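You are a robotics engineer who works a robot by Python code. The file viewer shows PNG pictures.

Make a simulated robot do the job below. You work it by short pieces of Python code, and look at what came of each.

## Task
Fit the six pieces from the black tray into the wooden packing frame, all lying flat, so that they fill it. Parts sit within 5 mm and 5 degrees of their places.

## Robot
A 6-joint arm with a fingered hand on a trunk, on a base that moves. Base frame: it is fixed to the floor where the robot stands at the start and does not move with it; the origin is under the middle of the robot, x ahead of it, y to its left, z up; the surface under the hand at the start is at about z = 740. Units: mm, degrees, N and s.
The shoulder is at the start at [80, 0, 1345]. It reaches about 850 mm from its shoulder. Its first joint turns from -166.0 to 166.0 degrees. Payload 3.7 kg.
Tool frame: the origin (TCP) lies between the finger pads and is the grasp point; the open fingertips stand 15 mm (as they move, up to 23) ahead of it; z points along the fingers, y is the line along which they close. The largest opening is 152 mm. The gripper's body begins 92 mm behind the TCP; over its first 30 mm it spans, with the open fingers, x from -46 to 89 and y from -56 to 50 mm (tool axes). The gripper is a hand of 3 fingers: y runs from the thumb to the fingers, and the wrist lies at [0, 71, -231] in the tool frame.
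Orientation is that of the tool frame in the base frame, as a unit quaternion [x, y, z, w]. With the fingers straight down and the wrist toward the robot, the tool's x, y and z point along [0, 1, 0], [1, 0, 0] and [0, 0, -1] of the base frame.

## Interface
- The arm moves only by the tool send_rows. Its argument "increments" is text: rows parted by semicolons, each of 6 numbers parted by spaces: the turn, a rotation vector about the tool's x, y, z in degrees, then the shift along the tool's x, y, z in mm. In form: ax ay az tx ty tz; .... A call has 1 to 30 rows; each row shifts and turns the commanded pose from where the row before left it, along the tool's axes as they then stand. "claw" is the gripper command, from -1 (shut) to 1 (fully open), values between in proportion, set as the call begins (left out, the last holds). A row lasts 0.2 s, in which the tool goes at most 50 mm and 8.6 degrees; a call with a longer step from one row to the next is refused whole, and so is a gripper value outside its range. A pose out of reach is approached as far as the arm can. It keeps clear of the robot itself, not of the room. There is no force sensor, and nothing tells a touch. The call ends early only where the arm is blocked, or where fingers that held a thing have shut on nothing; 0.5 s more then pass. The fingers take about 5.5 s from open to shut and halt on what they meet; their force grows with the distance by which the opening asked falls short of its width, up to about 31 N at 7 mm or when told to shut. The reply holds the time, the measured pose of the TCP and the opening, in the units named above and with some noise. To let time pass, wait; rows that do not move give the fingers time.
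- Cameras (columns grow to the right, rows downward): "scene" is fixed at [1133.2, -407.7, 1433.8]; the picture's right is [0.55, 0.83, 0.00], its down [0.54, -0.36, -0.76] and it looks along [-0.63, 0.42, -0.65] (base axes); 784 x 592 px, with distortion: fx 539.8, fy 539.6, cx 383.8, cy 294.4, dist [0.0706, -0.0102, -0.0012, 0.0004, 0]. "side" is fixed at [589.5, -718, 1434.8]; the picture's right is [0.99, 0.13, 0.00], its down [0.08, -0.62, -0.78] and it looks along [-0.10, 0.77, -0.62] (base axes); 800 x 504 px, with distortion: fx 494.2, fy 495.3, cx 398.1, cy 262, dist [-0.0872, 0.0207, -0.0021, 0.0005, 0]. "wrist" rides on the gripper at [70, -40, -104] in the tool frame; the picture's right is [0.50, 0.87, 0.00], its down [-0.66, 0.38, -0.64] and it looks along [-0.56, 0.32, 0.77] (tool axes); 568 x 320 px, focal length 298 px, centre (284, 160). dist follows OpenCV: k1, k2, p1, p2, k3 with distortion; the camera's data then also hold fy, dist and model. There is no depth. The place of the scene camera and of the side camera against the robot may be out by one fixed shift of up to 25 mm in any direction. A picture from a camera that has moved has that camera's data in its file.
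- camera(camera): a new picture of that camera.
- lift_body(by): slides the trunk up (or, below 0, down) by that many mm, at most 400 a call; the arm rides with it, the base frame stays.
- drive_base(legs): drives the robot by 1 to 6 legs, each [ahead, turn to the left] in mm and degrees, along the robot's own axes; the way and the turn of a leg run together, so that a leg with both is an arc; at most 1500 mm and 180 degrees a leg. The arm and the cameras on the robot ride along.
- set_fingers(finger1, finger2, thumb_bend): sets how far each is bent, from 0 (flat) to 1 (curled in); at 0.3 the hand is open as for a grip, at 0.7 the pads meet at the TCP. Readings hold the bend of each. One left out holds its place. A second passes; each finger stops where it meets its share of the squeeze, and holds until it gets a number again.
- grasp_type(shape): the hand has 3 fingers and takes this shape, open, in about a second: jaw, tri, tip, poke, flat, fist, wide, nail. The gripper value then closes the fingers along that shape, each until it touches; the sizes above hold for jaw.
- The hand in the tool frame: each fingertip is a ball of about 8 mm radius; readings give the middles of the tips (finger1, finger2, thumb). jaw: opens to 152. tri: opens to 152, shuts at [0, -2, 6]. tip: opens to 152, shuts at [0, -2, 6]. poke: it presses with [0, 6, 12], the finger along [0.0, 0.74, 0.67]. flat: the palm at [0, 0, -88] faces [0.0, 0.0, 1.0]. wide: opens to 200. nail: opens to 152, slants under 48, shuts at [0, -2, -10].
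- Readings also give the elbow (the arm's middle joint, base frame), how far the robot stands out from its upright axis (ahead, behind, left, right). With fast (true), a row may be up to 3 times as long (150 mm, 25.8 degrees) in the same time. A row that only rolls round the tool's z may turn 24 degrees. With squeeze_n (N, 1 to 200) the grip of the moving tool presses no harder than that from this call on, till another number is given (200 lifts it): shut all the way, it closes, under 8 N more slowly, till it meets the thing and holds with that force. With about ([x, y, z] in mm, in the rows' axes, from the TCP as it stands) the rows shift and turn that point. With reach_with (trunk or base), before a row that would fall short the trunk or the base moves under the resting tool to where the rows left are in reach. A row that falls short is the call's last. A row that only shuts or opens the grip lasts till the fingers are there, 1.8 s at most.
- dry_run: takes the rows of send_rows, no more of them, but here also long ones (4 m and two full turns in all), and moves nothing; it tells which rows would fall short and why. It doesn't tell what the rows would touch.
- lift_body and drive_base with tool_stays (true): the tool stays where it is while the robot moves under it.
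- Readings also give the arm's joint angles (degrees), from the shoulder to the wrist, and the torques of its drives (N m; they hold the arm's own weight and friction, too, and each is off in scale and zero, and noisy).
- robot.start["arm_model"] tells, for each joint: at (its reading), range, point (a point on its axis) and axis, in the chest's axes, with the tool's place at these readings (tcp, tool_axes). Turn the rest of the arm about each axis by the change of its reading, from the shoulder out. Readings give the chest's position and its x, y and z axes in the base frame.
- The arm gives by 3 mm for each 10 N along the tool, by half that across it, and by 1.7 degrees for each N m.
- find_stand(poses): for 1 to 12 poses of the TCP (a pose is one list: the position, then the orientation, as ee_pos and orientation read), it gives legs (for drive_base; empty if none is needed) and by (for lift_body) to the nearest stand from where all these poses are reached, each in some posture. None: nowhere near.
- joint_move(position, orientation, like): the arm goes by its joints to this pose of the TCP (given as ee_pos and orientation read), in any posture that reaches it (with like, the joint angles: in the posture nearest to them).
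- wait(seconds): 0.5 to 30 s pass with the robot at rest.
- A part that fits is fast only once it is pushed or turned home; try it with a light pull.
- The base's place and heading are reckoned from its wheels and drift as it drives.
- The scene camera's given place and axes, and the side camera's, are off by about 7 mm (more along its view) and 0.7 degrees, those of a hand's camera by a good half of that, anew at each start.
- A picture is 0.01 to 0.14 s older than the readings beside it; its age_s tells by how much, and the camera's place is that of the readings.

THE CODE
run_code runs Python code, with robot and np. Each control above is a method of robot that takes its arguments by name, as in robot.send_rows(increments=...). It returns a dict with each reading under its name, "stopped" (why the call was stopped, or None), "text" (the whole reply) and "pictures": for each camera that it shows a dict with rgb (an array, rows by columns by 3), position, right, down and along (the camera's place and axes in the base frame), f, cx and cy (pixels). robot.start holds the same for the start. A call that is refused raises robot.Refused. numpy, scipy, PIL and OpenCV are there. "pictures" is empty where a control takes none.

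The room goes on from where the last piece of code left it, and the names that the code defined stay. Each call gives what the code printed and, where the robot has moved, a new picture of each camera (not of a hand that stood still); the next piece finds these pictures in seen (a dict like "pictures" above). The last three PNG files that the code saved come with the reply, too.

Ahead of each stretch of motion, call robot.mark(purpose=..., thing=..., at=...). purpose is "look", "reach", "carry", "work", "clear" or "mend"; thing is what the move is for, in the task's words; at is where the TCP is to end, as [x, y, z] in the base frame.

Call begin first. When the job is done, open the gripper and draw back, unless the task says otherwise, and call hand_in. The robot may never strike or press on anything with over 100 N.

Request:
begin()

```text
The code runs in /workdir/runs/start0.
t: 0.0
ee_pos: [467.5, 374.8, 979.7]
orientation: [0.707, 0.707, 0.0, 0.0]
gripper_width: 151.8
shape: jaw
bend: [0.3, 0.3, 0.3]
fingertips: [[72.9, 42.7, 6.3], [-72.7, 42.2, 6.2], [0.0, -84.6, 5.8]]
joint angles: [-39.2, 71.5, 0.0, 13.2, 26.6, -115.2, 44.0]
joint torques: [0.77, 18.11, -0.78, 4.74, 0.32, -0.57, 0.14]
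elbow: [337.4, 211.1, 1271.8]
trunk travel left (down, up): [-706.0, 134.0]
robot x, y, heading: [-1.4, -0.4, 0.2]
stands out: [601.0, 268.0, 470.0, 304.0]
chest position: [0.7, 0.8, 1345.5]
chest axes: [[1.0, 0.0, 0.0], [0.0, 1.0, -0.0001], [0.0, 0.0001, 1.0]]
at 0 s; pictures: scene, wrist, side
```

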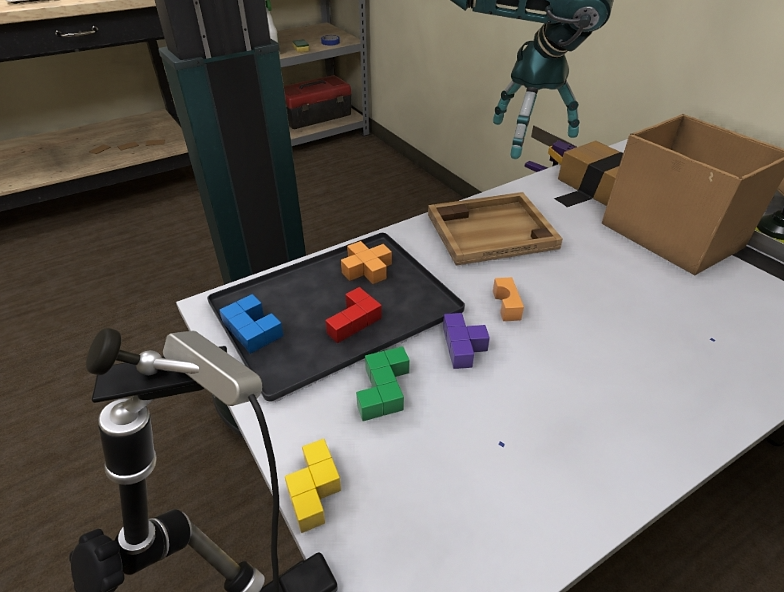

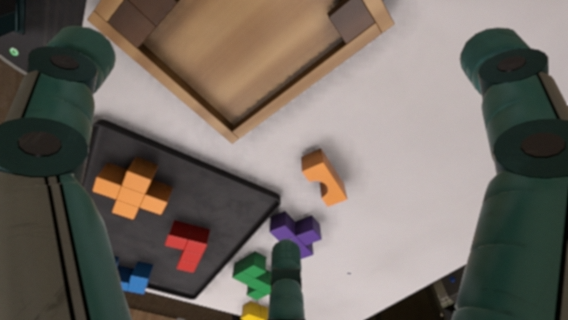

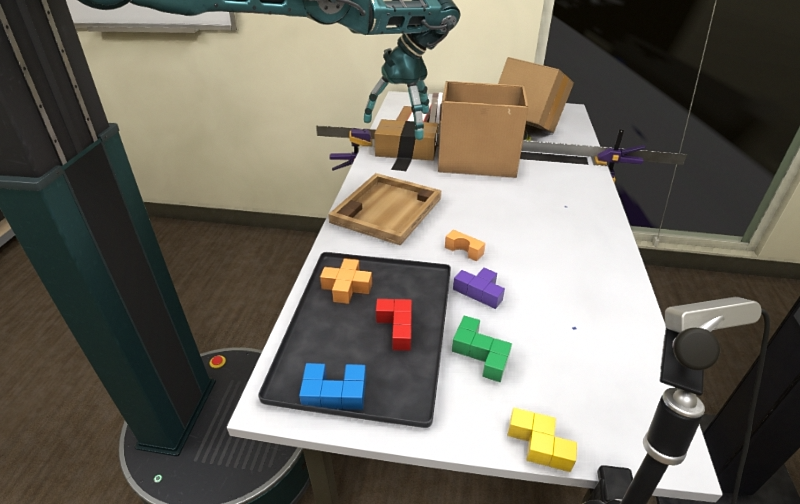

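```python
import cv2, json
from PIL import Image
S=robot.start
print(S.keys())
for k,v in S.items():
    if k not in('pictures',): print(k, v)
for n,p in S['pictures'].items():
    print(n,{k:v for k,v in p.items() if k!='rgb'})
def crop(p,box,s,name):
    im=p['rgb'] if isinstance(p,dict) else p
    x0,y0,x1,y1=box
    c=cv2.resize(np.ascontiguousarray(im[y0:y1,x0:x1]),None,fx=s,fy=s,interpolation=cv2.INTER_CUBIC)
    Image.fromarray(c).save(name)
P0=S['pictures']
crop(P0['scene'],(410,175,580,280),7,'a.png')
crop(P0['side'],(315,160,455,255),8,'b.png')
crop(P0['wrist'],(0,0,568,320),2.4,'c.png')
```

```text
dict_keys(['stopped', 'text', 't', 'ee_pos', 'orientation', 'gripper_width', 'shape', 'bend', 'fingertips', 'joint angles', 'joint torques', 'elbow', 'trunk travel left (down, up)', 'robot x, y, heading', 'stands out', 'chest position', 'chest axes', 'pictures', 'arm_model'])
stopped None
text t: 0.0
ee_pos: [467.5, 374.8, 979.7]
orientation: [0.707, 0.707, 0.0, 0.0]
gripper_width: 151.8
shape: jaw
bend: [0.3, 0.3, 0.3]
fingertips: [[72.9, 42.7, 6.3], [-72.7, 42.2, 6.2], [0.0, -84.6, 5.8]]
joint angles: [-39.2, 71.5, 0.0, 13.2, 26.6, -115.2, 44.0]
joint torques: [0.77, 18.11, -0.78, 4.74, 0.32, -0.57, 0.14]
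elbow: [337.4, 211.1, 1271.8]
trunk travel left (down, up): [-706.0, 134.0]
robot x, y, heading: [-1.4, -0.4, 0.2]
stands out: [601.0, 268.0, 470.0, 304.0]
chest position: [0.7, 0.8, 1345.5]
chest axes: [[1.0, 0.0, 0.0], [0.0, 1.0, -0.0001], [0.0, 0.0001, 1.0]]
t 0.0
ee_pos [467.5, 374.8, 979.7]
orientation [0.707, 0.707, 0.0, 0.0]
gripper_width 151.8
shape jaw
bend [0.3, 0.3, 0.3]
fingertips [[72.9, 42.7, 6.3], [-72.7, 42.2, 6.2], [0.0, -84.6, 5.8]]
joint angles [-39.2, 71.5, 0.0, 13.2, 26.6, -115.2, 44.0]
joint torques [0.77, 18.11, -0.78, 4.74, 0.32, -0.57, 0.14]
elbow [337.4, 211.1, 1271.8]
trunk travel left (down, up) [-706.0, 134.0]
robot x, y, heading [-1.4, -0.4, 0.2]
stands out [601.0, 268.0, 470.0, 304.0]
chest position [0.7, 0.8, 1345.5]
chest axes [[1.0, 0.0, 0.0], [0.0, 1.0, -0.0001], [0.0, 0.0001, 1.0]]
arm_model {'at': [-39.15, 71.52, 0.0, 13.17, 26.64, -115.17, 44.0], 'range': [[-164.0, 164.0], [-66.0, 124.0], [0.0, 0.0], [2.0, 147.0], [-164.0, 164.0], [-115.0, 55.0], [-172.0, 172.0]], 'point': [[80.0, -0.2, 98.3], [80.0, -0.2, 0.1], [155.3, 61.1, -32.4], [339.6, 211.2, -74.9], [401.7, 261.8, -117.5], [539.2, 373.7, -134.0], [494.2, 373.7, -187.6]], 'axis': [[0.0, 0.0001, -1.0], [0.6314, -0.7755, -0.0001], [0.0, 0.0, 0.0], [0.6314, -0.7755, -0.0001], [0.7722, 0.6287, -0.0926], [0.5321, -0.7193, -0.4465], [-0.6427, 0.0002, -0.7661]], 'slides': [False, False, False, False, False, False, False], 'tcp': [468.5, 373.7, -364.6], 'tool_axes': [[0.0001, 1.0, 0.0002], [1.0, -0.0001, 0.0001], [0.0001, 0.0002, -1.0]]}
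scene {'position': array([1133.2, -407.7, 1433.8]), 'right': array([0.5547, 0.8321, 0.    ]), 'down': array([ 0.5438, -0.3625, -0.7569]), 'along': array([-0.6298,  0.4198, -0.6536]), 'f': 539.8, 'cx': 383.8, 'cy': 294.4, 'fy': 539.6, 'dist': array([ 0.0706, -0.0102, -0.0012,  0.0004,  0.    ]), 'model': 'radial', 'age_s': 0.068}
wrist {'position': array([ 428.6,  443.5, 1085.6]), 'right': array([0.8664, 0.4995, 0.0012]), 'down': array([ 0.3814, -0.6629,  0.6443]), 'along': array([ 0.3225, -0.5576, -0.7648]), 'f': 297.7, 'cx': 284.0, 'cy': 160.0, 'age_s': 0.048}
side {'position': array([ 589.5, -718. , 1434.8]), 'right': array([0.9921, 0.1256, 0.    ]), 'down': array([ 0.0785, -0.62  , -0.7806]), 'along': array([-0.098 ,  0.7745, -0.625 ]), 'f': 494.2, 'cx': 398.1, 'cy': 262.0, 'fy': 495.3, 'dist': array([-0.0872,  0.0207, -0.0021,  0.0005,  0.    ]), 'model': 'radial', 'age_s': 0.083}
at 0 s; pictures: a.png, b.png, c.png
```

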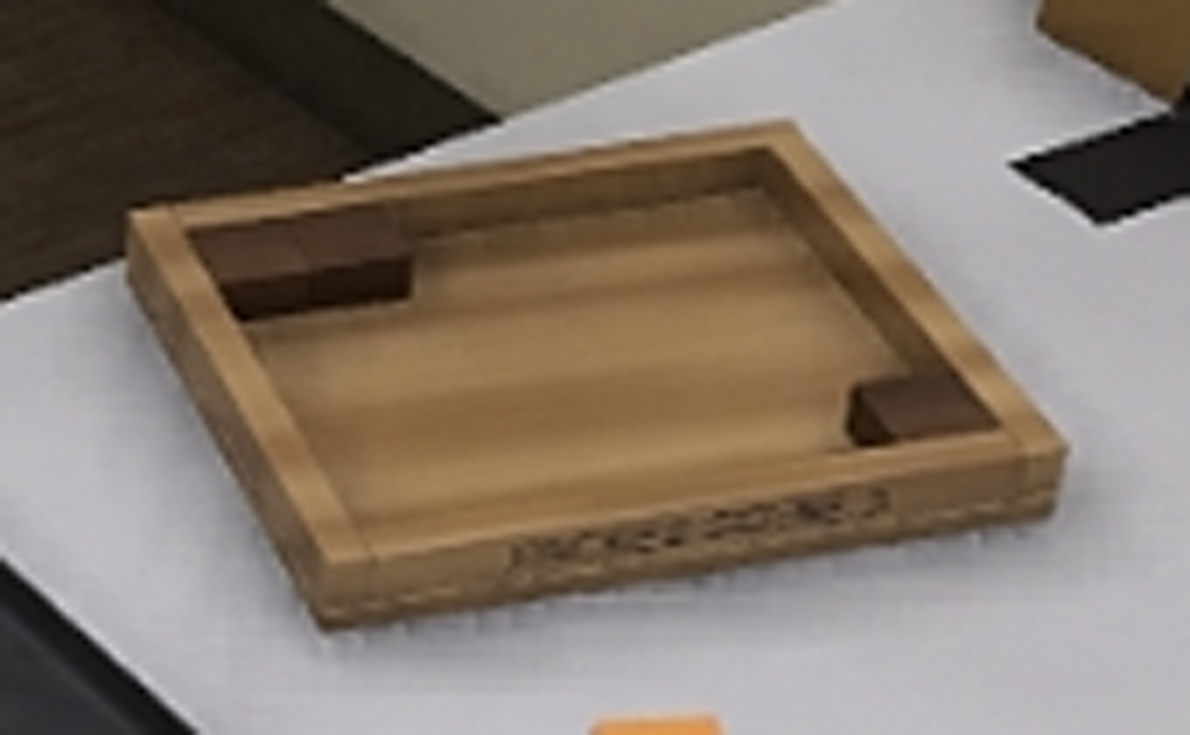

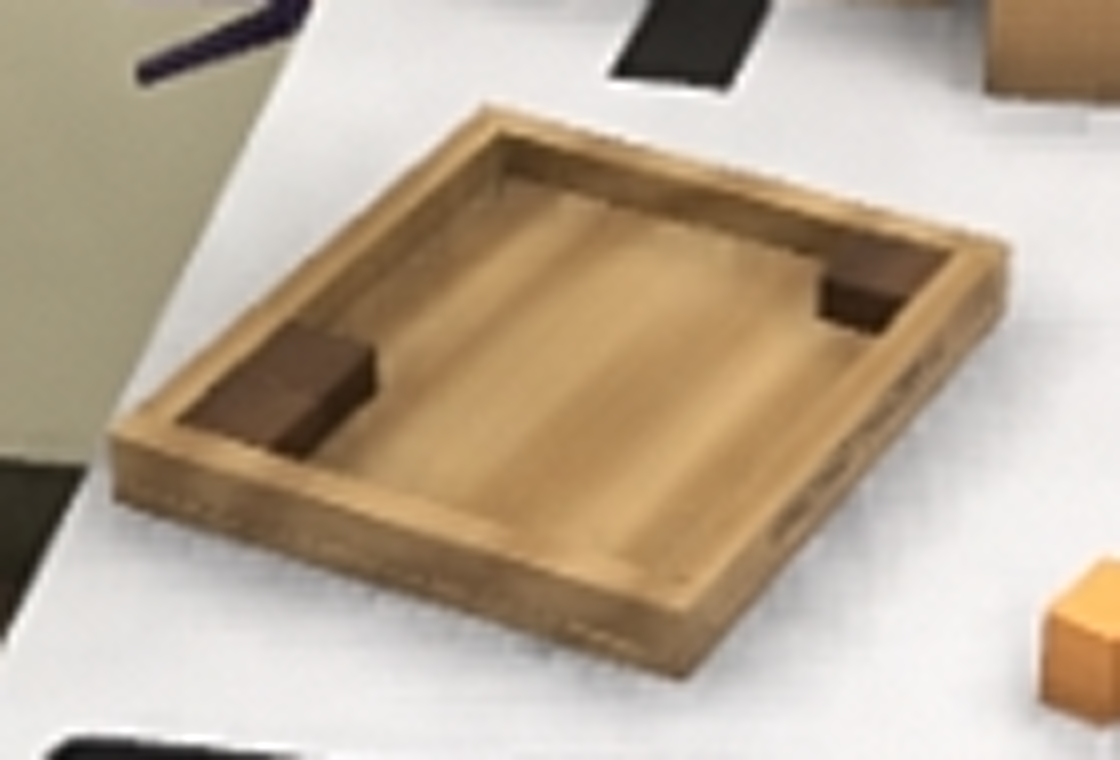

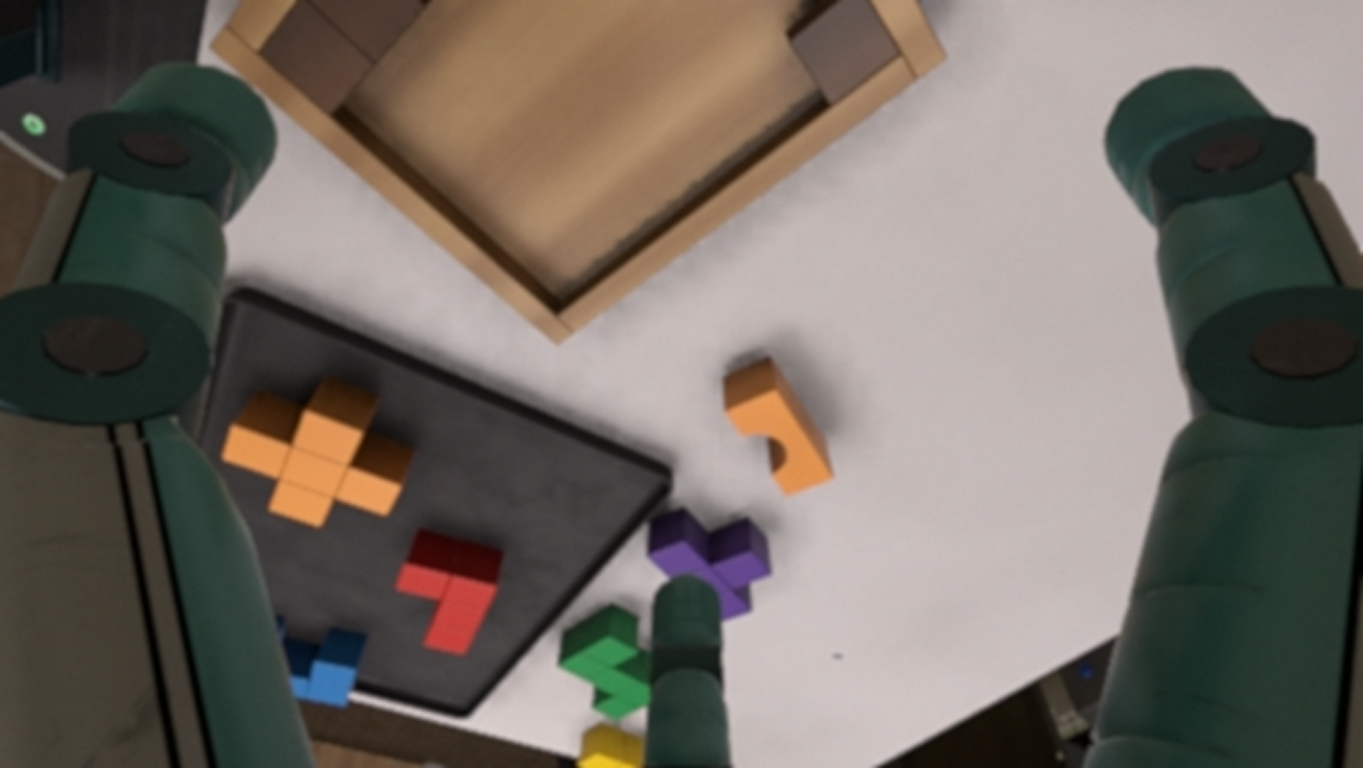

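```python
def snap(cam,n=6):
    ps=[robot.camera(camera=cam)['pictures'][cam] for i in range(n)]
    p=dict(ps[-1]); p['rgbf']=np.mean([q['rgb'].astype(np.float32) for q in ps],0)
    p['rgb']=np.clip(p['rgbf']+.5,0,255).astype(np.uint8)
    for k in ('position','right','down','along'): p[k]=np.mean([q[k] for q in ps],0)
    return p
import time
t=time.time()
A={c:snap(c,8) for c in('scene','side','wrist')}
print(time.time()-t)
r=robot.camera(camera='wrist'); print(r['text']); print({k:v for k,v in A['wrist'].items() if 'rgb' not in k})
crop(A['scene'],(200,225,540,425),4,'a.png')
crop(A['side'],(280,220,600,480),4,'b.png')
crop(A['scene'],(270,330,450,540),5,'c.png')
```

```text
9.020259141921997
taken
{'position': array([ 428.6,  443.5, 1085.6]), 'right': array([0.8664, 0.4995, 0.0012]), 'down': array([ 0.3814, -0.6629,  0.6443]), 'along': array([ 0.3225, -0.5576, -0.7648]), 'f': 297.7, 'cx': 284.0, 'cy': 160.0, 'age_s': 0.048}
at 0 s; pictures: a.png, b.png, c.png
```

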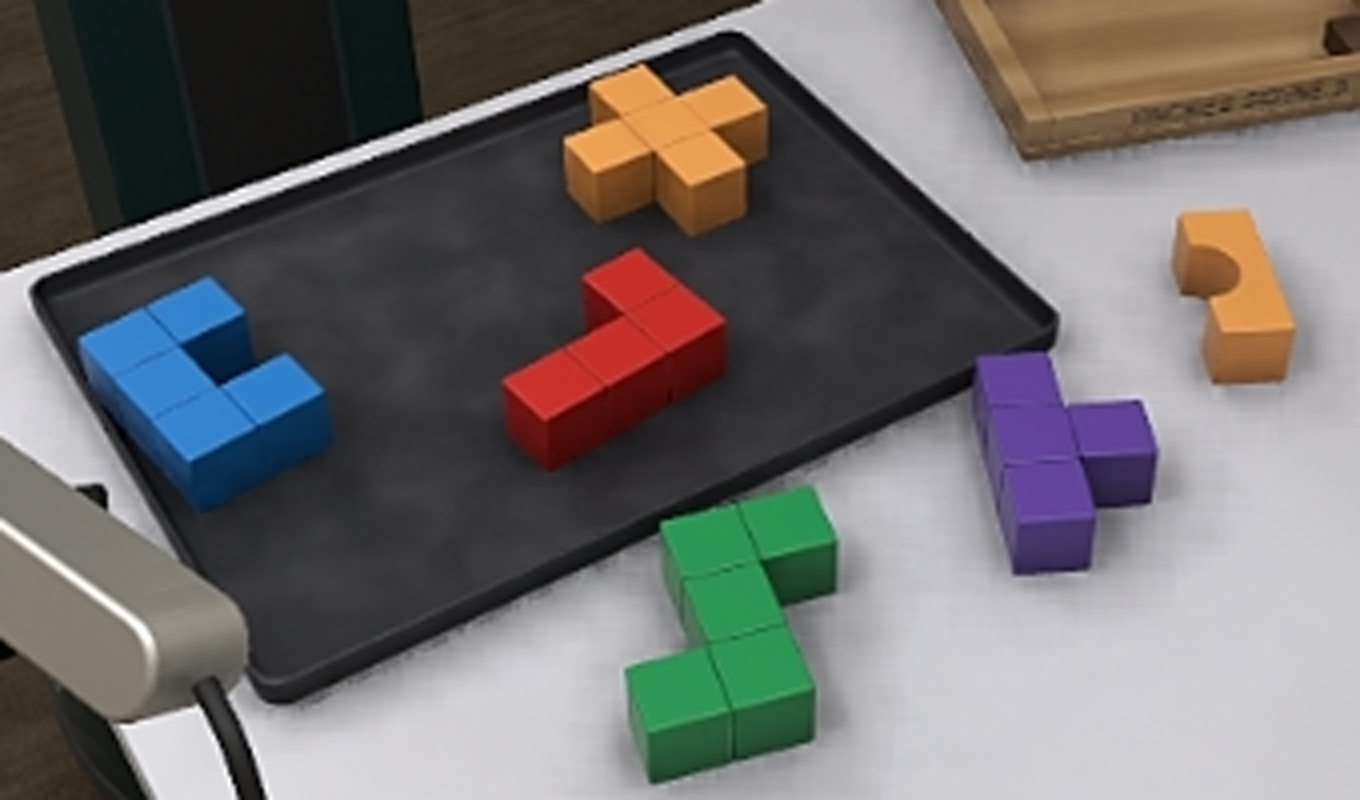

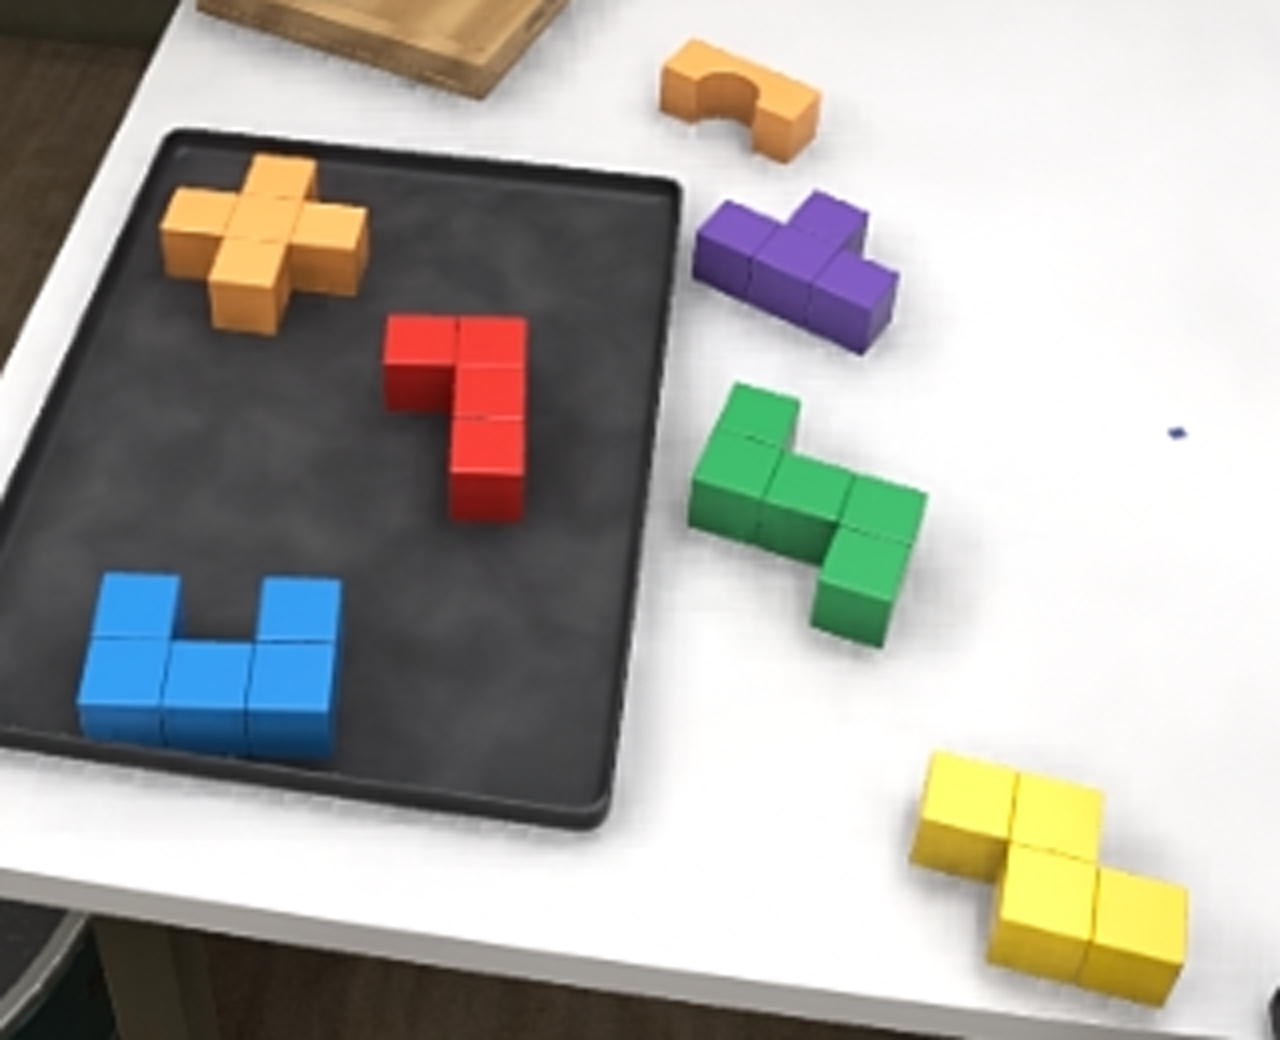

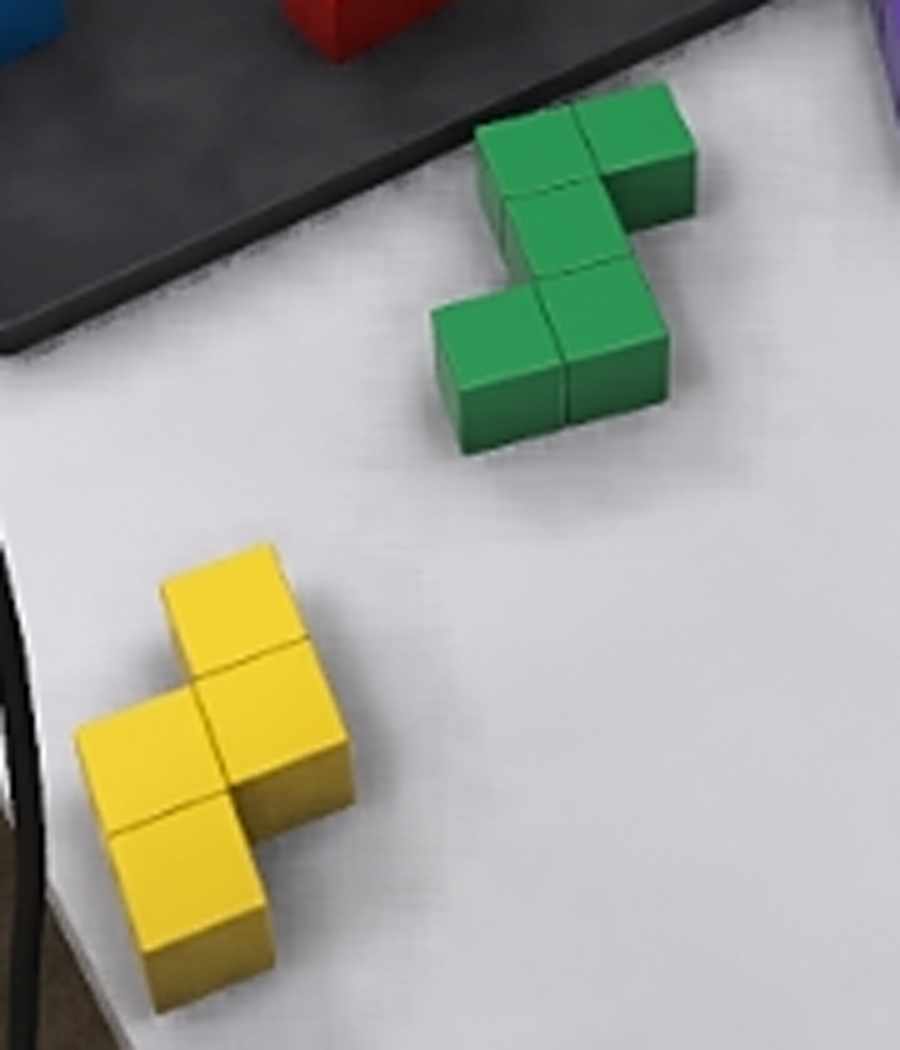

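```python
from scipy.spatial.transform import Rotation as Ro
from scipy.optimize import least_squares
np.set_printoptions(precision=2,suppress=True,linewidth=160)
CELLS={'X':[(1,0),(0,1),(1,1),(2,1),(1,2)],'L':[(1,0),(1,1),(1,2),(0,2)],'U':[(0,0),(1,0),(2,0),(0,1),(2,1)],
'T':[(0,0),(1,0),(2,0),(1,1)],'Z':[(0,1),(0,2),(1,1),(2,1),(2,0)],'S':[(0,1),(1,1),(1,0),(2,0)]}
obs=[]
def add(cam,o,s,name,top,lst):
    for (u,v),(X,Y) in lst.items(): obs.append((cam,name,u,v,top,o[0]+(X+.5)/s-.5,o[1]+(Y+.5)/s-.5))
sd=('side',(280,220),4); sc=('scene',(200,225),4); sc2=('scene',(270,330),5); wr=('wrist',(0,0),2.4)
add(*sd,'X',1,{(0,1):(161,231),(0,2):(177,187),(1,2):(240,192),(1,3):(255,153),(2,3):(317,158),(2,2):(304,200),(3,2):(368,207),(3,1):(358,251),(2,1):(291,244),(2,0):(276,289),(1,0):(209,283),(1,1):(226,237)})
add(*sd,'X',0,{(1,0):(214,328),(2,0):(277,334),(3,1):(358,295),(0,1):(167,274)})
add(*sc,'X',1,{(0,1):(590,82),(0,2):(643,64),(1,2):(677,96),(1,3):(733,73),(2,3):(768,107),(2,2):(713,130),(3,2):(746,163),(3,1):(691,186),(2,1):(655,151),(2,0):(596,173),(1,0):(564,140),(1,1):(620,118)})
add(*sc,'X',0,{(2,0):(600,222),(3,1):(693,236),(3,2):(746,213),(2,3):(767,157)})
add(*sd,'L',1,{(0,3):(388,316),(2,3):(527,318),(2,0):(524,473),(1,0):(450,472),(1,2):(456,364),(0,2):(384,363)})
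add(*sd,'L',0,{(1,0):(451,519),(2,0):(522,520),(0,2):(386,409)})
add(*sc,'L',1,{(0,2):(584,275),(0,3):(639,248),(2,3):(726,322),(2,0):(545,420),(1,0):(502,381),(1,2):(627,313)})
add(*sc,'L',0,{(2,0):(551,471),(2,3):(725,373),(1,0):(506,430)})
add(*sd,'U',1,{(0,0):(79,702),(3,0):(332,712),(3,2):(341,579),(2,2):(263,577),(2,1):(254,643),(1,1):(171,640),(1,2):(180,575),(0,2):(104,573)})
add(*sc,'U',1,{(0,0):(78,339),(0,2):(211,276),(1,2):(246,313),(1,1):(181,346),(2,1):(220,386),(2,2):(287,353),(3,2):(326,392),(3,0):(191,461)})
add(*sc,'U',0,{(3,0):(201,513),(3,2):(333,443)})
add(*sd,'T',1,{(0,0):(695,236),(0,1):(727,200),(1,1):(783,222),(1,2):(816,189),(2,2):(869,212),(2,1):(840,247),(3,1):(899,272),(3,0):(868,311)})
add(*sd,'T',0,{(0,0):(693,278),(3,0):(863,354),(3,1):(893,316)})
add(*sc,'T',1,{(0,0):(976,356),(0,1):(1048,352),(1,1):(1065,405),(1,2):(1143,400),(2,2):(1158,449),(2,1):(1080,457),(3,1):(1094,514),(3,0):(1015,518)})
add(*sc,'T',0,{(3,0):(1013,574),(3,1):(1090,570),(2,2):(1151,502)})
add(*sd,'Z',1,{(0,1):(692,481),(0,3):(737,382),(1,3):(801,398),(1,2):(785,450),(3,2):(928,494),(3,0):(888,603),(2,0):(816,583),(2,1):(838,522)})
add(*sd,'Z',0,{(0,1):(690,524),(2,0):(811,626),(3,0):(881,647)})
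add(*sc2,'Z',1,{(0,1):(475,128),(0,3):(665,83),(1,3):(697,150),(1,2):(603,176),(3,2):(669,333),(3,0):(459,390),(2,0):(431,311),(2,1):(535,281)})
add(*sc2,'Z',0,{(3,0):(465,455),(3,2):(667,401),(1,3):(695,214)})
add(*sd,'S',1,{(0,2):(934,751),(2,2):(1103,791),(2,1):(1099,865),(3,1):(1188,886),(3,0):(1183,961),(1,0):(998,918),(1,1):(1009,843),(0,1):(918,820)})
add(*sd,'S',0,{(0,1):(910,862),(1,0):(988,961),(3,0):(1165,1005)})
add(*sc2,'S',1,{(0,1):(161,584),(0,2):(271,543),(2,2):(349,738),(2,1):(229,789),(3,1):(266,903),(3,0):(144,953),(1,0):(75,734),(1,1):(193,682)})
add(*sc2,'S',0,{(3,0):(158,1014),(3,1):(275,965),(2,2):(354,802)})
add(*wr,'X',1,{(0,2):(232,426),(0,1):(222,460),(1,1):(279,478),(1,0):(268,511),(2,0):(321,527),(2,1):(335,497),(3,1):(387,517),(3,2):(403,484),(2,2):(349,463),(2,3):(364,430),(1,3):(304,409),(1,2):(292,445)})
add(*wr,'L',1,{(0,3):(403,563),(0,2):(396,589),(1,2):(441,599),(1,0):(424,647),(2,0):(467,654),(2,3):(498,586)})
f1=('side',(315,160),8); f2=('scene',(410,175),7)
add(*f1,'Fo',1,{(-1,-1):(108,432),(1,-1):(686,618),(1,1):(1012,246),(-1,1):(485,103)})
add(*f1,'Fi',1,{(-1,-1):(176,420),(1,1):(953,252),(-1,1):(500,135)})
add(*f1,'Fo',0,{(-1,-1):(114,500),(1,-1):(686,681),(1,1):(1006,308)})
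add(*f2,'Fo',1,{(-1,-1):(128,212),(1,-1):(325,565),(1,1):(1068,447),(-1,1):(792,118)})
add(*f2,'Fi',1,{(-1,-1):(186,232),(1,1):(1003,428),(-1,1):(772,147)})
add(*f2,'Fo',0,{(1,-1):(325,633),(1,1):(1055,514)})
add(*wr,'Fo',1,{(1,-1):(560,343),(-1,-1):(211,45),(1,1):(946,57)})
add(*wr,'Fi',1,{(1,-1):(560,316),(-1,-1):(259,51),(1,1):(901,53)})
def camRT(p,d=np.zeros(6)):
    R=np.array([p['right'],p['down'],p['along']]).T
    U_,_,V_=np.linalg.svd(R); R=U_@V_
    return R@Ro.from_rotvec(np.radians(d[3:6])).as_matrix(), np.array(p['position'])+R@d[:3]
def proj(p,RT,X):
    R,t=RT; Y=(np.atleast_2d(X)-t)@R
    x=Y[:,0]/Y[:,2]; y=Y[:,1]/Y[:,2]
    if 'dist' in p:
        k1,k2,p1,p2,k3=p['dist']; r2=x*x+y*y; g=1+k1*r2+k2*r2*r2+k3*r2**3
        x,y=x*g+2*p1*x*y+p2*(r2+2*x*x), y*g+p1*(r2+2*y*y)+2*p2*x*y
    return np.stack([p['f']*x+p['cx']-.5,p.get('fy',p['f'])*y+p['cy']-.5],1)
def R2(a): a=np.radians(a); return np.array([[np.cos(a),-np.sin(a)],[np.sin(a),np.cos(a)]])
names=list(CELLS)
init={'scene':np.zeros(6),'side':np.zeros(6),'wrist':np.zeros(6),'shift':np.zeros(3),'c':[30.],'h':[28.],'zt':[740.],'tray':[3.],
'X':[380,50,0],'L':[470,-80,0],'U':[400,-200,0],'T':[600,80,-20],'Z':[600,-80,-10],'S':[680,-230,-5],'F':[450,370,-15],'Fd':[155,185,12,28]}
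def pack(D,keys): return np.concatenate([np.array(D[k],float) for k in keys])
def unpack(x,D,keys):
    D=dict(D);i=0
    for k in keys: n=len(D[k]); D[k]=x[i:i+n]; i+=n
    return D
def getRT(D,cam,p):
    R,t=camRT(p,np.array(D[cam]))
    if cam!='wrist': t=t+D['shift']
    return R,t
def pt(D,name,u,v,top):
    if name[0]=='F':
        W,L,w,H=D['Fd']; e=w if name=='Fo' else 0
        xy=D['F'][:2]+R2(D['F'][2])@[u*(W/2+e),v*(L/2+e)]
        return np.r_[xy,D['zt'][0]+top*H]
    xy=D[name][:2]+R2(D[name][2])@np.array([u,v])*D['c'][0]
    return np.r_[xy,D['zt'][0]+top*D['h'][0]+(D['tray'][0] if name in 'XLU' else 0)]
keys=list(init)
def res(x):
    D=unpack(x,init,keys); RT={c:getRT(D,c,A[c]) for c in A}
    r=[(proj(A[c],RT[c],pt(D,n,u,v,t))[0]-[X,Y])/0.5 for c,n,u,v,t,X,Y in obs]
    r+= [D['scene']/[4,4,7,.5,.5,.5],D['side']/[4,4,7,.5,.5,.5],D['wrist']/[2.5,2.5,4,.3,.3,.3],D['shift']/14,(D['zt']-740)/5]
    return np.concatenate(r)
o=least_squares(res,pack(init,keys),loss='soft_l1')
D0=unpack(o.x,init,keys); sg=unpack(np.sqrt(np.diag(np.linalg.inv(o.jac.T@o.jac))),init,keys)
for k in keys: print(k,D0[k],sg[k])
print(np.std(o.fun[:2*len(obs)])*.5)
```

```text
scene [ 1.13  5.2  -3.1  -0.22 -0.71  0.5 ] [3.9  5.24 5.57 0.15 0.27 0.21]
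side [-2.55 -3.35  0.8  -0.46  0.14 -0.35] [4.57 4.72 5.38 0.13 0.24 0.22]
wrist [-0.36 -0.24  1.63  0.7   0.21  0.19] [2.52 2.44 3.99 0.18 0.29 0.27]
shift [ 7.68 17.48  0.62] [ 7.66 10.78  6.67]
c [33.4] [0.34]
h [31.07] [0.44]
zt [742.67] [4.11]
tray [3.73] [0.72]
X [343.99   2.42  -1.02] [3.93 5.33 0.37]
L [ 479.25 -110.62    5.59] [4.05 6.33 0.41]
U [ 382.63 -251.27    6.14] [4.6  7.44 0.45]
T [614.26  75.47 -28.38] [3.87 5.1  0.5 ]
Z [ 611.12 -126.1   -15.6 ] [4.31 6.65 0.4 ]
S [ 710.02 -290.62  -10.09] [5.11 8.16 0.4 ]
F [435.41 352.2  -20.3 ] [3.23 3.39 0.3 ]
Fd [170.73 203.21  13.75  25.17] [1.82 2.16 0.35 0.79]
0.40074007235159254
at 0 s; pictures: none, as the robot has not moved
```

```python
free={(u,v) for u in range(5) for v in range(6)}-{(0,0),(0,1),(4,5)}
def placements(n,flip=False):
    out={}
    for fl in ([0,1] if flip else [0]):
      for k in range(4):
        Rk=np.round(R2(90*k))
        cc=[Rk@np.array([(u+.5)*(-1 if fl else 1),v+.5]) for u,v in CELLS[n]]
        for a in range(-4,10):
            for b in range(-4,10):
                s=frozenset((int(np.floor(c[0]+a)),int(np.floor(c[1]+b))) for c in cc)
                if s<=free: out.setdefault(s,[]).append((k,a,b,fl))
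    return out
def solve(flip):
    PL={n:placements(n,flip) for n in names}; sols=[]
    def rec(rem,left,cur):
        if not rem: sols.append(dict(cur)); return
        c=min(rem)
        for n in left:
            for s in PL[n]:
                if c in s and s<=rem: rec(rem-s,[m for m in left if m!=n],cur+[(n,(s,PL[n][s]))])
    rec(frozenset(free),names,[]); return sols
for flip in (False,True):
    sols=solve(flip); print('flip',flip,len(sols))
    for so in sols:
        for v in range(5,-1,-1): print(' '.join(next((n for n in so if (u,v) in so[n][0]),'#') for u in range(5)))
        print({n:so[n][1] for n in so})
```

```text
flip False 1
T T T X #
Z T X X X
Z Z Z X S
L L Z S S
# L U S U
# L U U U
{'L': [(0, 0, 0, 0)], 'Z': [(0, 0, 2, 0), (2, 3, 5, 0)], 'T': [(2, 3, 6, 0)], 'U': [(0, 2, 0, 0)], 'X': [(0, 2, 3, 0), (1, 5, 3, 0), (2, 5, 6, 0), (3, 2, 6, 0)], 'S': [(1, 5, 1, 0), (3, 3, 4, 0)]}
flip True 1
T T T X #
Z T X X X
Z Z Z X S
L L Z S S
# L U S U
# L U U U
{'L': [(0, 0, 0, 0)], 'Z': [(0, 0, 2, 0), (2, 3, 5, 0)], 'T': [(2, 3, 6, 0), (2, 0, 6, 1)], 'U': [(0, 2, 0, 0), (0, 5, 0, 1)], 'X': [(0, 2, 3, 0), (1, 5, 3, 0), (2, 5, 6, 0), (3, 2, 6, 0), (0, 5, 3, 1), (1, 5, 6, 1), (2, 2, 6, 1), (3, 2, 3, 1)], 'S': [(1, 5, 1, 0), (3, 3, 4, 0)]}
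at 0 s; pictures: none, as the robot has not moved
```

```python
AM=S['arm_model']; q0=np.array(AM['at']); RNG=np.array(AM['range'])
Pn=np.array(AM['point']); Ax=np.array(AM['axis'])
def fk(q,pts=False):
    R=np.eye(3); t=np.zeros(3); PP=[]
    for i in range(7):
        PP.append(R@Pn[i]+t)
        if i==2: continue
        Ri=cv2.Rodrigues(Ax[i]/np.linalg.norm(Ax[i])*np.radians(q[i]-q0[i]))[0]
        t=t+R@(Pn[i]-Ri@Pn[i]); R=R@Ri
    if pts: return np.array(PP)
    return R@np.array(AM['tcp'])+t, R@np.array(AM['tool_axes']).T
def Rtool(psi):
    a=np.radians(psi); y=np.array([np.cos(a),np.sin(a),0]); z=np.array([0,0,-1.]); return np.array([np.cross(y,z),y,z]).T
J=[0,1,3,4,5,6]
def ik(p,psi,qi,cz=1345.5):
    Rt=Rtool(psi); pp=np.array(p)-[0,0,cz]
    def f(x):
        q=np.zeros(7); q[J]=x; a,R=fk(q)
        return np.r_[a-pp,300*Ro.from_matrix(Rt.T@R).as_rotvec()]
    o=least_squares(f,np.array(qi)[J],method='lm'); q=np.zeros(7); q[J]=o.x
    return q,np.linalg.norm(o.fun)
def marg(q): return np.min(np.minimum(q-RNG[:,0],RNG[:,1]-q)[J])
for nm,p in {'F':[435,352,790],'Fhi':[435,352,860],'T':[670,70,775],'U':[430,-230,775],'S':[765,-265,775]}.items():
    print(nm)
    q=q0.copy()
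    for s in np.linspace(0,1,6): q,e=ik(np.array([468,374,980])*(1-s)+s*np.array(p),0,q)
    qq=q.copy()
    for sgn in(-1,1):
        q=qq.copy()
        for psi in range(0,sgn*241,sgn*10):
            q,e=ik(p,psi,q)
            if psi%30==0: print('  ',psi,np.round(q),round(e,1),round(marg(q)))
```

```text
F
   0 [-40.  53.   0.  13.  24. -96.  36.] 27.0 11
   -30 [-37.  52.   0.  13.  37. -84.  57.] 7.0 11
   -60 [-37.  37.   0.  45.  41. -79.  90.] 0.0 36
   -90 [-38.  28.   0.  61.  34. -65. 121.] 0.0 50
   -120 [-42.  24.   0.  68.  14. -54. 158.] 0.0 14
   -150 [-47.  24.   0.  68. -14. -54. 201.] 0.0 -29
   -180 [-51.  28.   0.  61. -33. -65. 239.] 0.0 -67
   -210 [-53.  37.   0.  45. -41. -79. 270.] 0.0 -98
   -240 [-52.  52.   0.  13. -37. -84. 302.] 6.6 -130
   0 [-40.  53.   0.  13.  24. -96.  36.] 27.0 11
   30 [ -43.   54.    0.   13.    9. -102.   12.] 37.9 11
   60 [ -47.   54.    0.   13.   -9. -102.  -12.] 37.8 11
   90 [-50.  53.   0.  13. -25. -96. -36.] 26.7 11
   120 [-52.  52.   0.  13. -37. -84. -58.] 6.6 11
   150 [-53.  37.   0.  45. -41. -79. -90.] 0.0 36
   180 [ -51.   28.    0.   61.  -33.  -65. -121.] 0.0 50
   210 [ -47.   24.    0.   68.  -14.  -54. -159.] 0.0 13
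   240 [ -42.   24.    0.   68.   14.  -54. -202.] 0.0 -30
Fhi
   0 [ -40.   59.    0.   13.   25. -104.   39.] 1.1 11
   -30 [-37.  73.   0. -20.  38. -75.  50.] 0.0 -22
   -60 [-37.  78.   0. -37.  55. -51.  57.] 0.0 -39
   -90 [-38.  82.   0. -49.  82. -31.  55.] 0.0 -51
   -120 [-42.  83.   0. -56. 134. -16.  31.] 0.0 -58
   -150 [-47.  83.   0. -56. 224. -16. -30.] 0.0 -60
   -180 [-51.  82.   0. -49. 278. -30. -55.] 0.0 -114
   -210 [-53.  78.   0. -38. 305. -51. -57.] 0.0 -141
   -240 [-52.  73.   0. -20. 322. -74. -50.] 0.0 -158
   0 [ -40.   59.    0.   13.   25. -104.   39.] 1.1 11
   30 [ -43.   60.    0.   13.    9. -111.   13.] 12.6 4
   60 [ -47.   60.    0.   13.   -9. -111.  -14.] 12.5 4
   90 [ -50.   59.    0.   13.  -25. -104.  -39.] 0.8 11
   120 [ -52.   44.    0.   47.  -38. -105.  -73.] 0.0 10
   150 [ -53.   35.    0.   64.  -40.  -92. -101.] 0.0 23
   180 [ -51.   28.    0.   76.  -31.  -78. -130.] 0.0 37
   210 [ -47.   24.    0.   83.  -12.  -69. -162.] 0.0 10
   240 [ -42.   24.    0.   83.   12.  -69. -198.] 0.0 -26
T
   0 [ -6.  56.   0.  13.   4. -97.   6.] 110.5 11
   -30 [ -3.  55.   0.  13.  21. -92.  29.] 102.3 11
   -60 [ -1.  54.   0.  13.  34. -81.  51.] 84.6 11
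   -90 [ -0.  53.   0.  13.  43. -66.  72.] 61.1 11
   -120 [ -1.  52.   0.  13.  46. -48.  95.] 37.2 11
   -150 [ -4.  51.   0.  13.  34. -30. 130.] 19.8 11
   -180 [ -8.  51.   0.  13. -12. -24. 197.] 15.6 -25
   -210 [-11.  51.   0.  13. -42. -38. 249.] 26.4 -77
   -240 [-13.  52.   0.  13. -46. -57. 276.] 47.6 -104
   0 [ -6.  56.   0.  13.   4. -97.   6.] 110.5 11
   30 [ -9.  56.   0.  13. -13. -95. -19.] 107.3 11
   60 [-12.  55.   0.  13. -29. -87. -42.] 93.6 11
   90 [-13.  54.   0.  13. -40. -73. -63.] 72.1 11
   120 [-13.  52.   0.  13. -46. -57. -84.] 47.6 11
   150 [ -11.   51.    0.   13.  -42.  -38. -111.] 26.4 11
   180 [  -8.   51.    0.   13.  -12.  -24. -163.] 15.6 9
   210 [  -4.   51.    0.   13.   34.  -30. -230.] 19.8 -58
   240 [  -1.   52.    0.   13.   46.  -48. -265.] 37.2 -93
U
   0 [  29.   36.    0.   43.  -20. -114.  -31.] 0.0 1
   -30 [  33.   40.    0.   36.   -2. -115.   -3.] 0.0 0
   -60 [  37.   37.    0.   41.   16. -115.   25.] 0.0 0
   -90 [  41.   31.    0.   52.   31. -109.   53.] 0.0 6
   -120 [ 43.  23.   0.  65.  39. -97.  79.] 0.0 18
   -150 [ 43.  16.   0.  77.  38. -81. 105.] 0.0 34
   -180 [ 39.  11.   0.  84.  27. -65. 136.] 0.0 36
   -210 [ 34.   8.   0.  88.   3. -56. 175.] 0.0 -3
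   -240 [ 28.  10.   0.  86. -23. -62. 216.] 0.0 -44
   0 [  29.   36.    0.   43.  -20. -114.  -31.] 0.0 1
   30 [  25.   29.    0.   55.  -34. -107.  -59.] 0.0 8
   60 [ 24.  22.   0.  68. -40. -94. -85.] 0.0 21
   90 [  24.   15.    0.   79.  -37.  -77. -111.] 0.0 38
   120 [  28.   10.    0.   86.  -23.  -62. -144.] 0.0 28
   150 [  34.    8.    0.   88.    3.  -56. -185.] 0.0 -13
   180 [  39.   11.    0.   84.   27.  -65. -224.] 0.0 -52
   210 [  43.   16.    0.   77.   38.  -81. -255.] 0.0 -83
   240 [  43.   23.    0.   65.   39.  -97. -281.] 0.0 -109
S
   0 [ 20.  59.   0.  13. -13. -88. -17.] 210.0 11
   -30 [ 22.  59.   0.  13.   5. -89.   7.] 212.4 11
   -60 [ 24.  59.   0.  13.  22. -84.  31.] 203.5 11
   -90 [ 25.  58.   0.  13.  36. -73.  52.] 185.6 11
   -120 [ 26.  57.   0.  13.  45. -58.  73.] 163.0 11
   -150 [ 25.  55.   0.  13.  47. -41.  95.] 141.3 11
   -180 [ 23.  55.   0.  13.  33. -24. 132.] 126.7 11
   -210 [ 20.  55.   0.  13. -17. -20. 203.] 124.0 -31
   -240 [ 18.  55.   0.  13. -45. -33. 253.] 134.1 -81
   0 [ 20.  59.   0.  13. -13. -88. -17.] 210.0 11
   30 [ 18.  58.   0.  13. -28. -80. -40.] 197.1 11
   60 [ 17.  57.   0.  13. -40. -67. -61.] 176.6 11
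   90 [ 17.  56.   0.  13. -47. -51. -81.] 153.6 11
   120 [  18.   55.    0.   13.  -45.  -33. -107.] 134.1 11
   150 [  20.   55.    0.   13.  -17.  -20. -157.] 124.0 11
   180 [  23.   55.    0.   13.   33.  -24. -228.] 126.7 -56
   210 [  25.   55.    0.   13.   47.  -41. -265.] 141.3 -93
   240 [  26.   57.    0.   13.   45.  -58. -287.] 163.0 -115
at 0 s; pictures: none, as the robot has not moved
```

```python
def ray(p,RT,uv):
    R,t=RT; uv=np.atleast_2d(uv).astype(float)+.5
    K=np.array([[p['f'],0,p['cx']],[0,p.get('fy',p['f']),p['cy']],[0,0,1]])
    x=cv2.undistortPoints(uv[:,None,:],K,np.array(p.get('dist',np.zeros(5))))[:,0,:]
    return t,np.c_[x,np.ones(len(x))]@R.T
def onz(p,RT,uv,z):
    t,d=ray(p,RT,uv); return t+d*((z-t[2])/d[:,2:3])
RT0={c:getRT(D0,c,A[c]) for c in A}
print('table corners',onz(A['side'],RT0['side'],[(228,428),(330,215),(385,92),(720,495)],742), onz(A['scene'],RT0['scene'],[(176,302),(560,591)],742))
print('tray',onz(A['side'],RT0['side'],[(322,252),(451,264),(432,424),(259,398)],752))
g=(255*(A['side']['rgb']/255.)**0.55).astype(np.uint8)
crop(g,(80,300,420,504),4,'a.png')
g=(255*(A['scene']['rgb']/255.)**0.55).astype(np.uint8)
crop(g,(0,0,784,592),1.8,'b.png')
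g=(255*(A['side']['rgb']/255.)**0.7).astype(np.uint8)
crop(g,(330,0,490,150),7,'c.png')
def quat(psi): return list(Ro.from_matrix(Rtool(psi)).as_quat())
print(robot.find_stand(poses=[[765,-265,775]+quat(170),[435,352,790]+quat(-110),[430,-230,775]+quat(180),[670,70,775]+quat(90),[395,50,790]+quat(-90)]))
```

```text
table corners [[ 274.74 -304.33  742.  ]
 [ 296.98  310.76  742.  ]
 [ 307.44 1179.65  742.  ]
 [1026.94 -324.44  742.  ]] [[ 274.12 -303.53  742.  ]
 [1037.89  -85.18  742.  ]]
tray [[ 318.1   148.28  752.  ]
 [ 608.    145.06  752.  ]
 [ 596.69 -257.4   752.  ]
 [ 309.26 -248.03  752.  ]]
{'stopped': None, 'text': 'legs: None\nby: None', 'legs': None, 'by': None, 'pictures': {}}
at 0 s; pictures: scene, wrist, side, a.png, b.png, c.png
```

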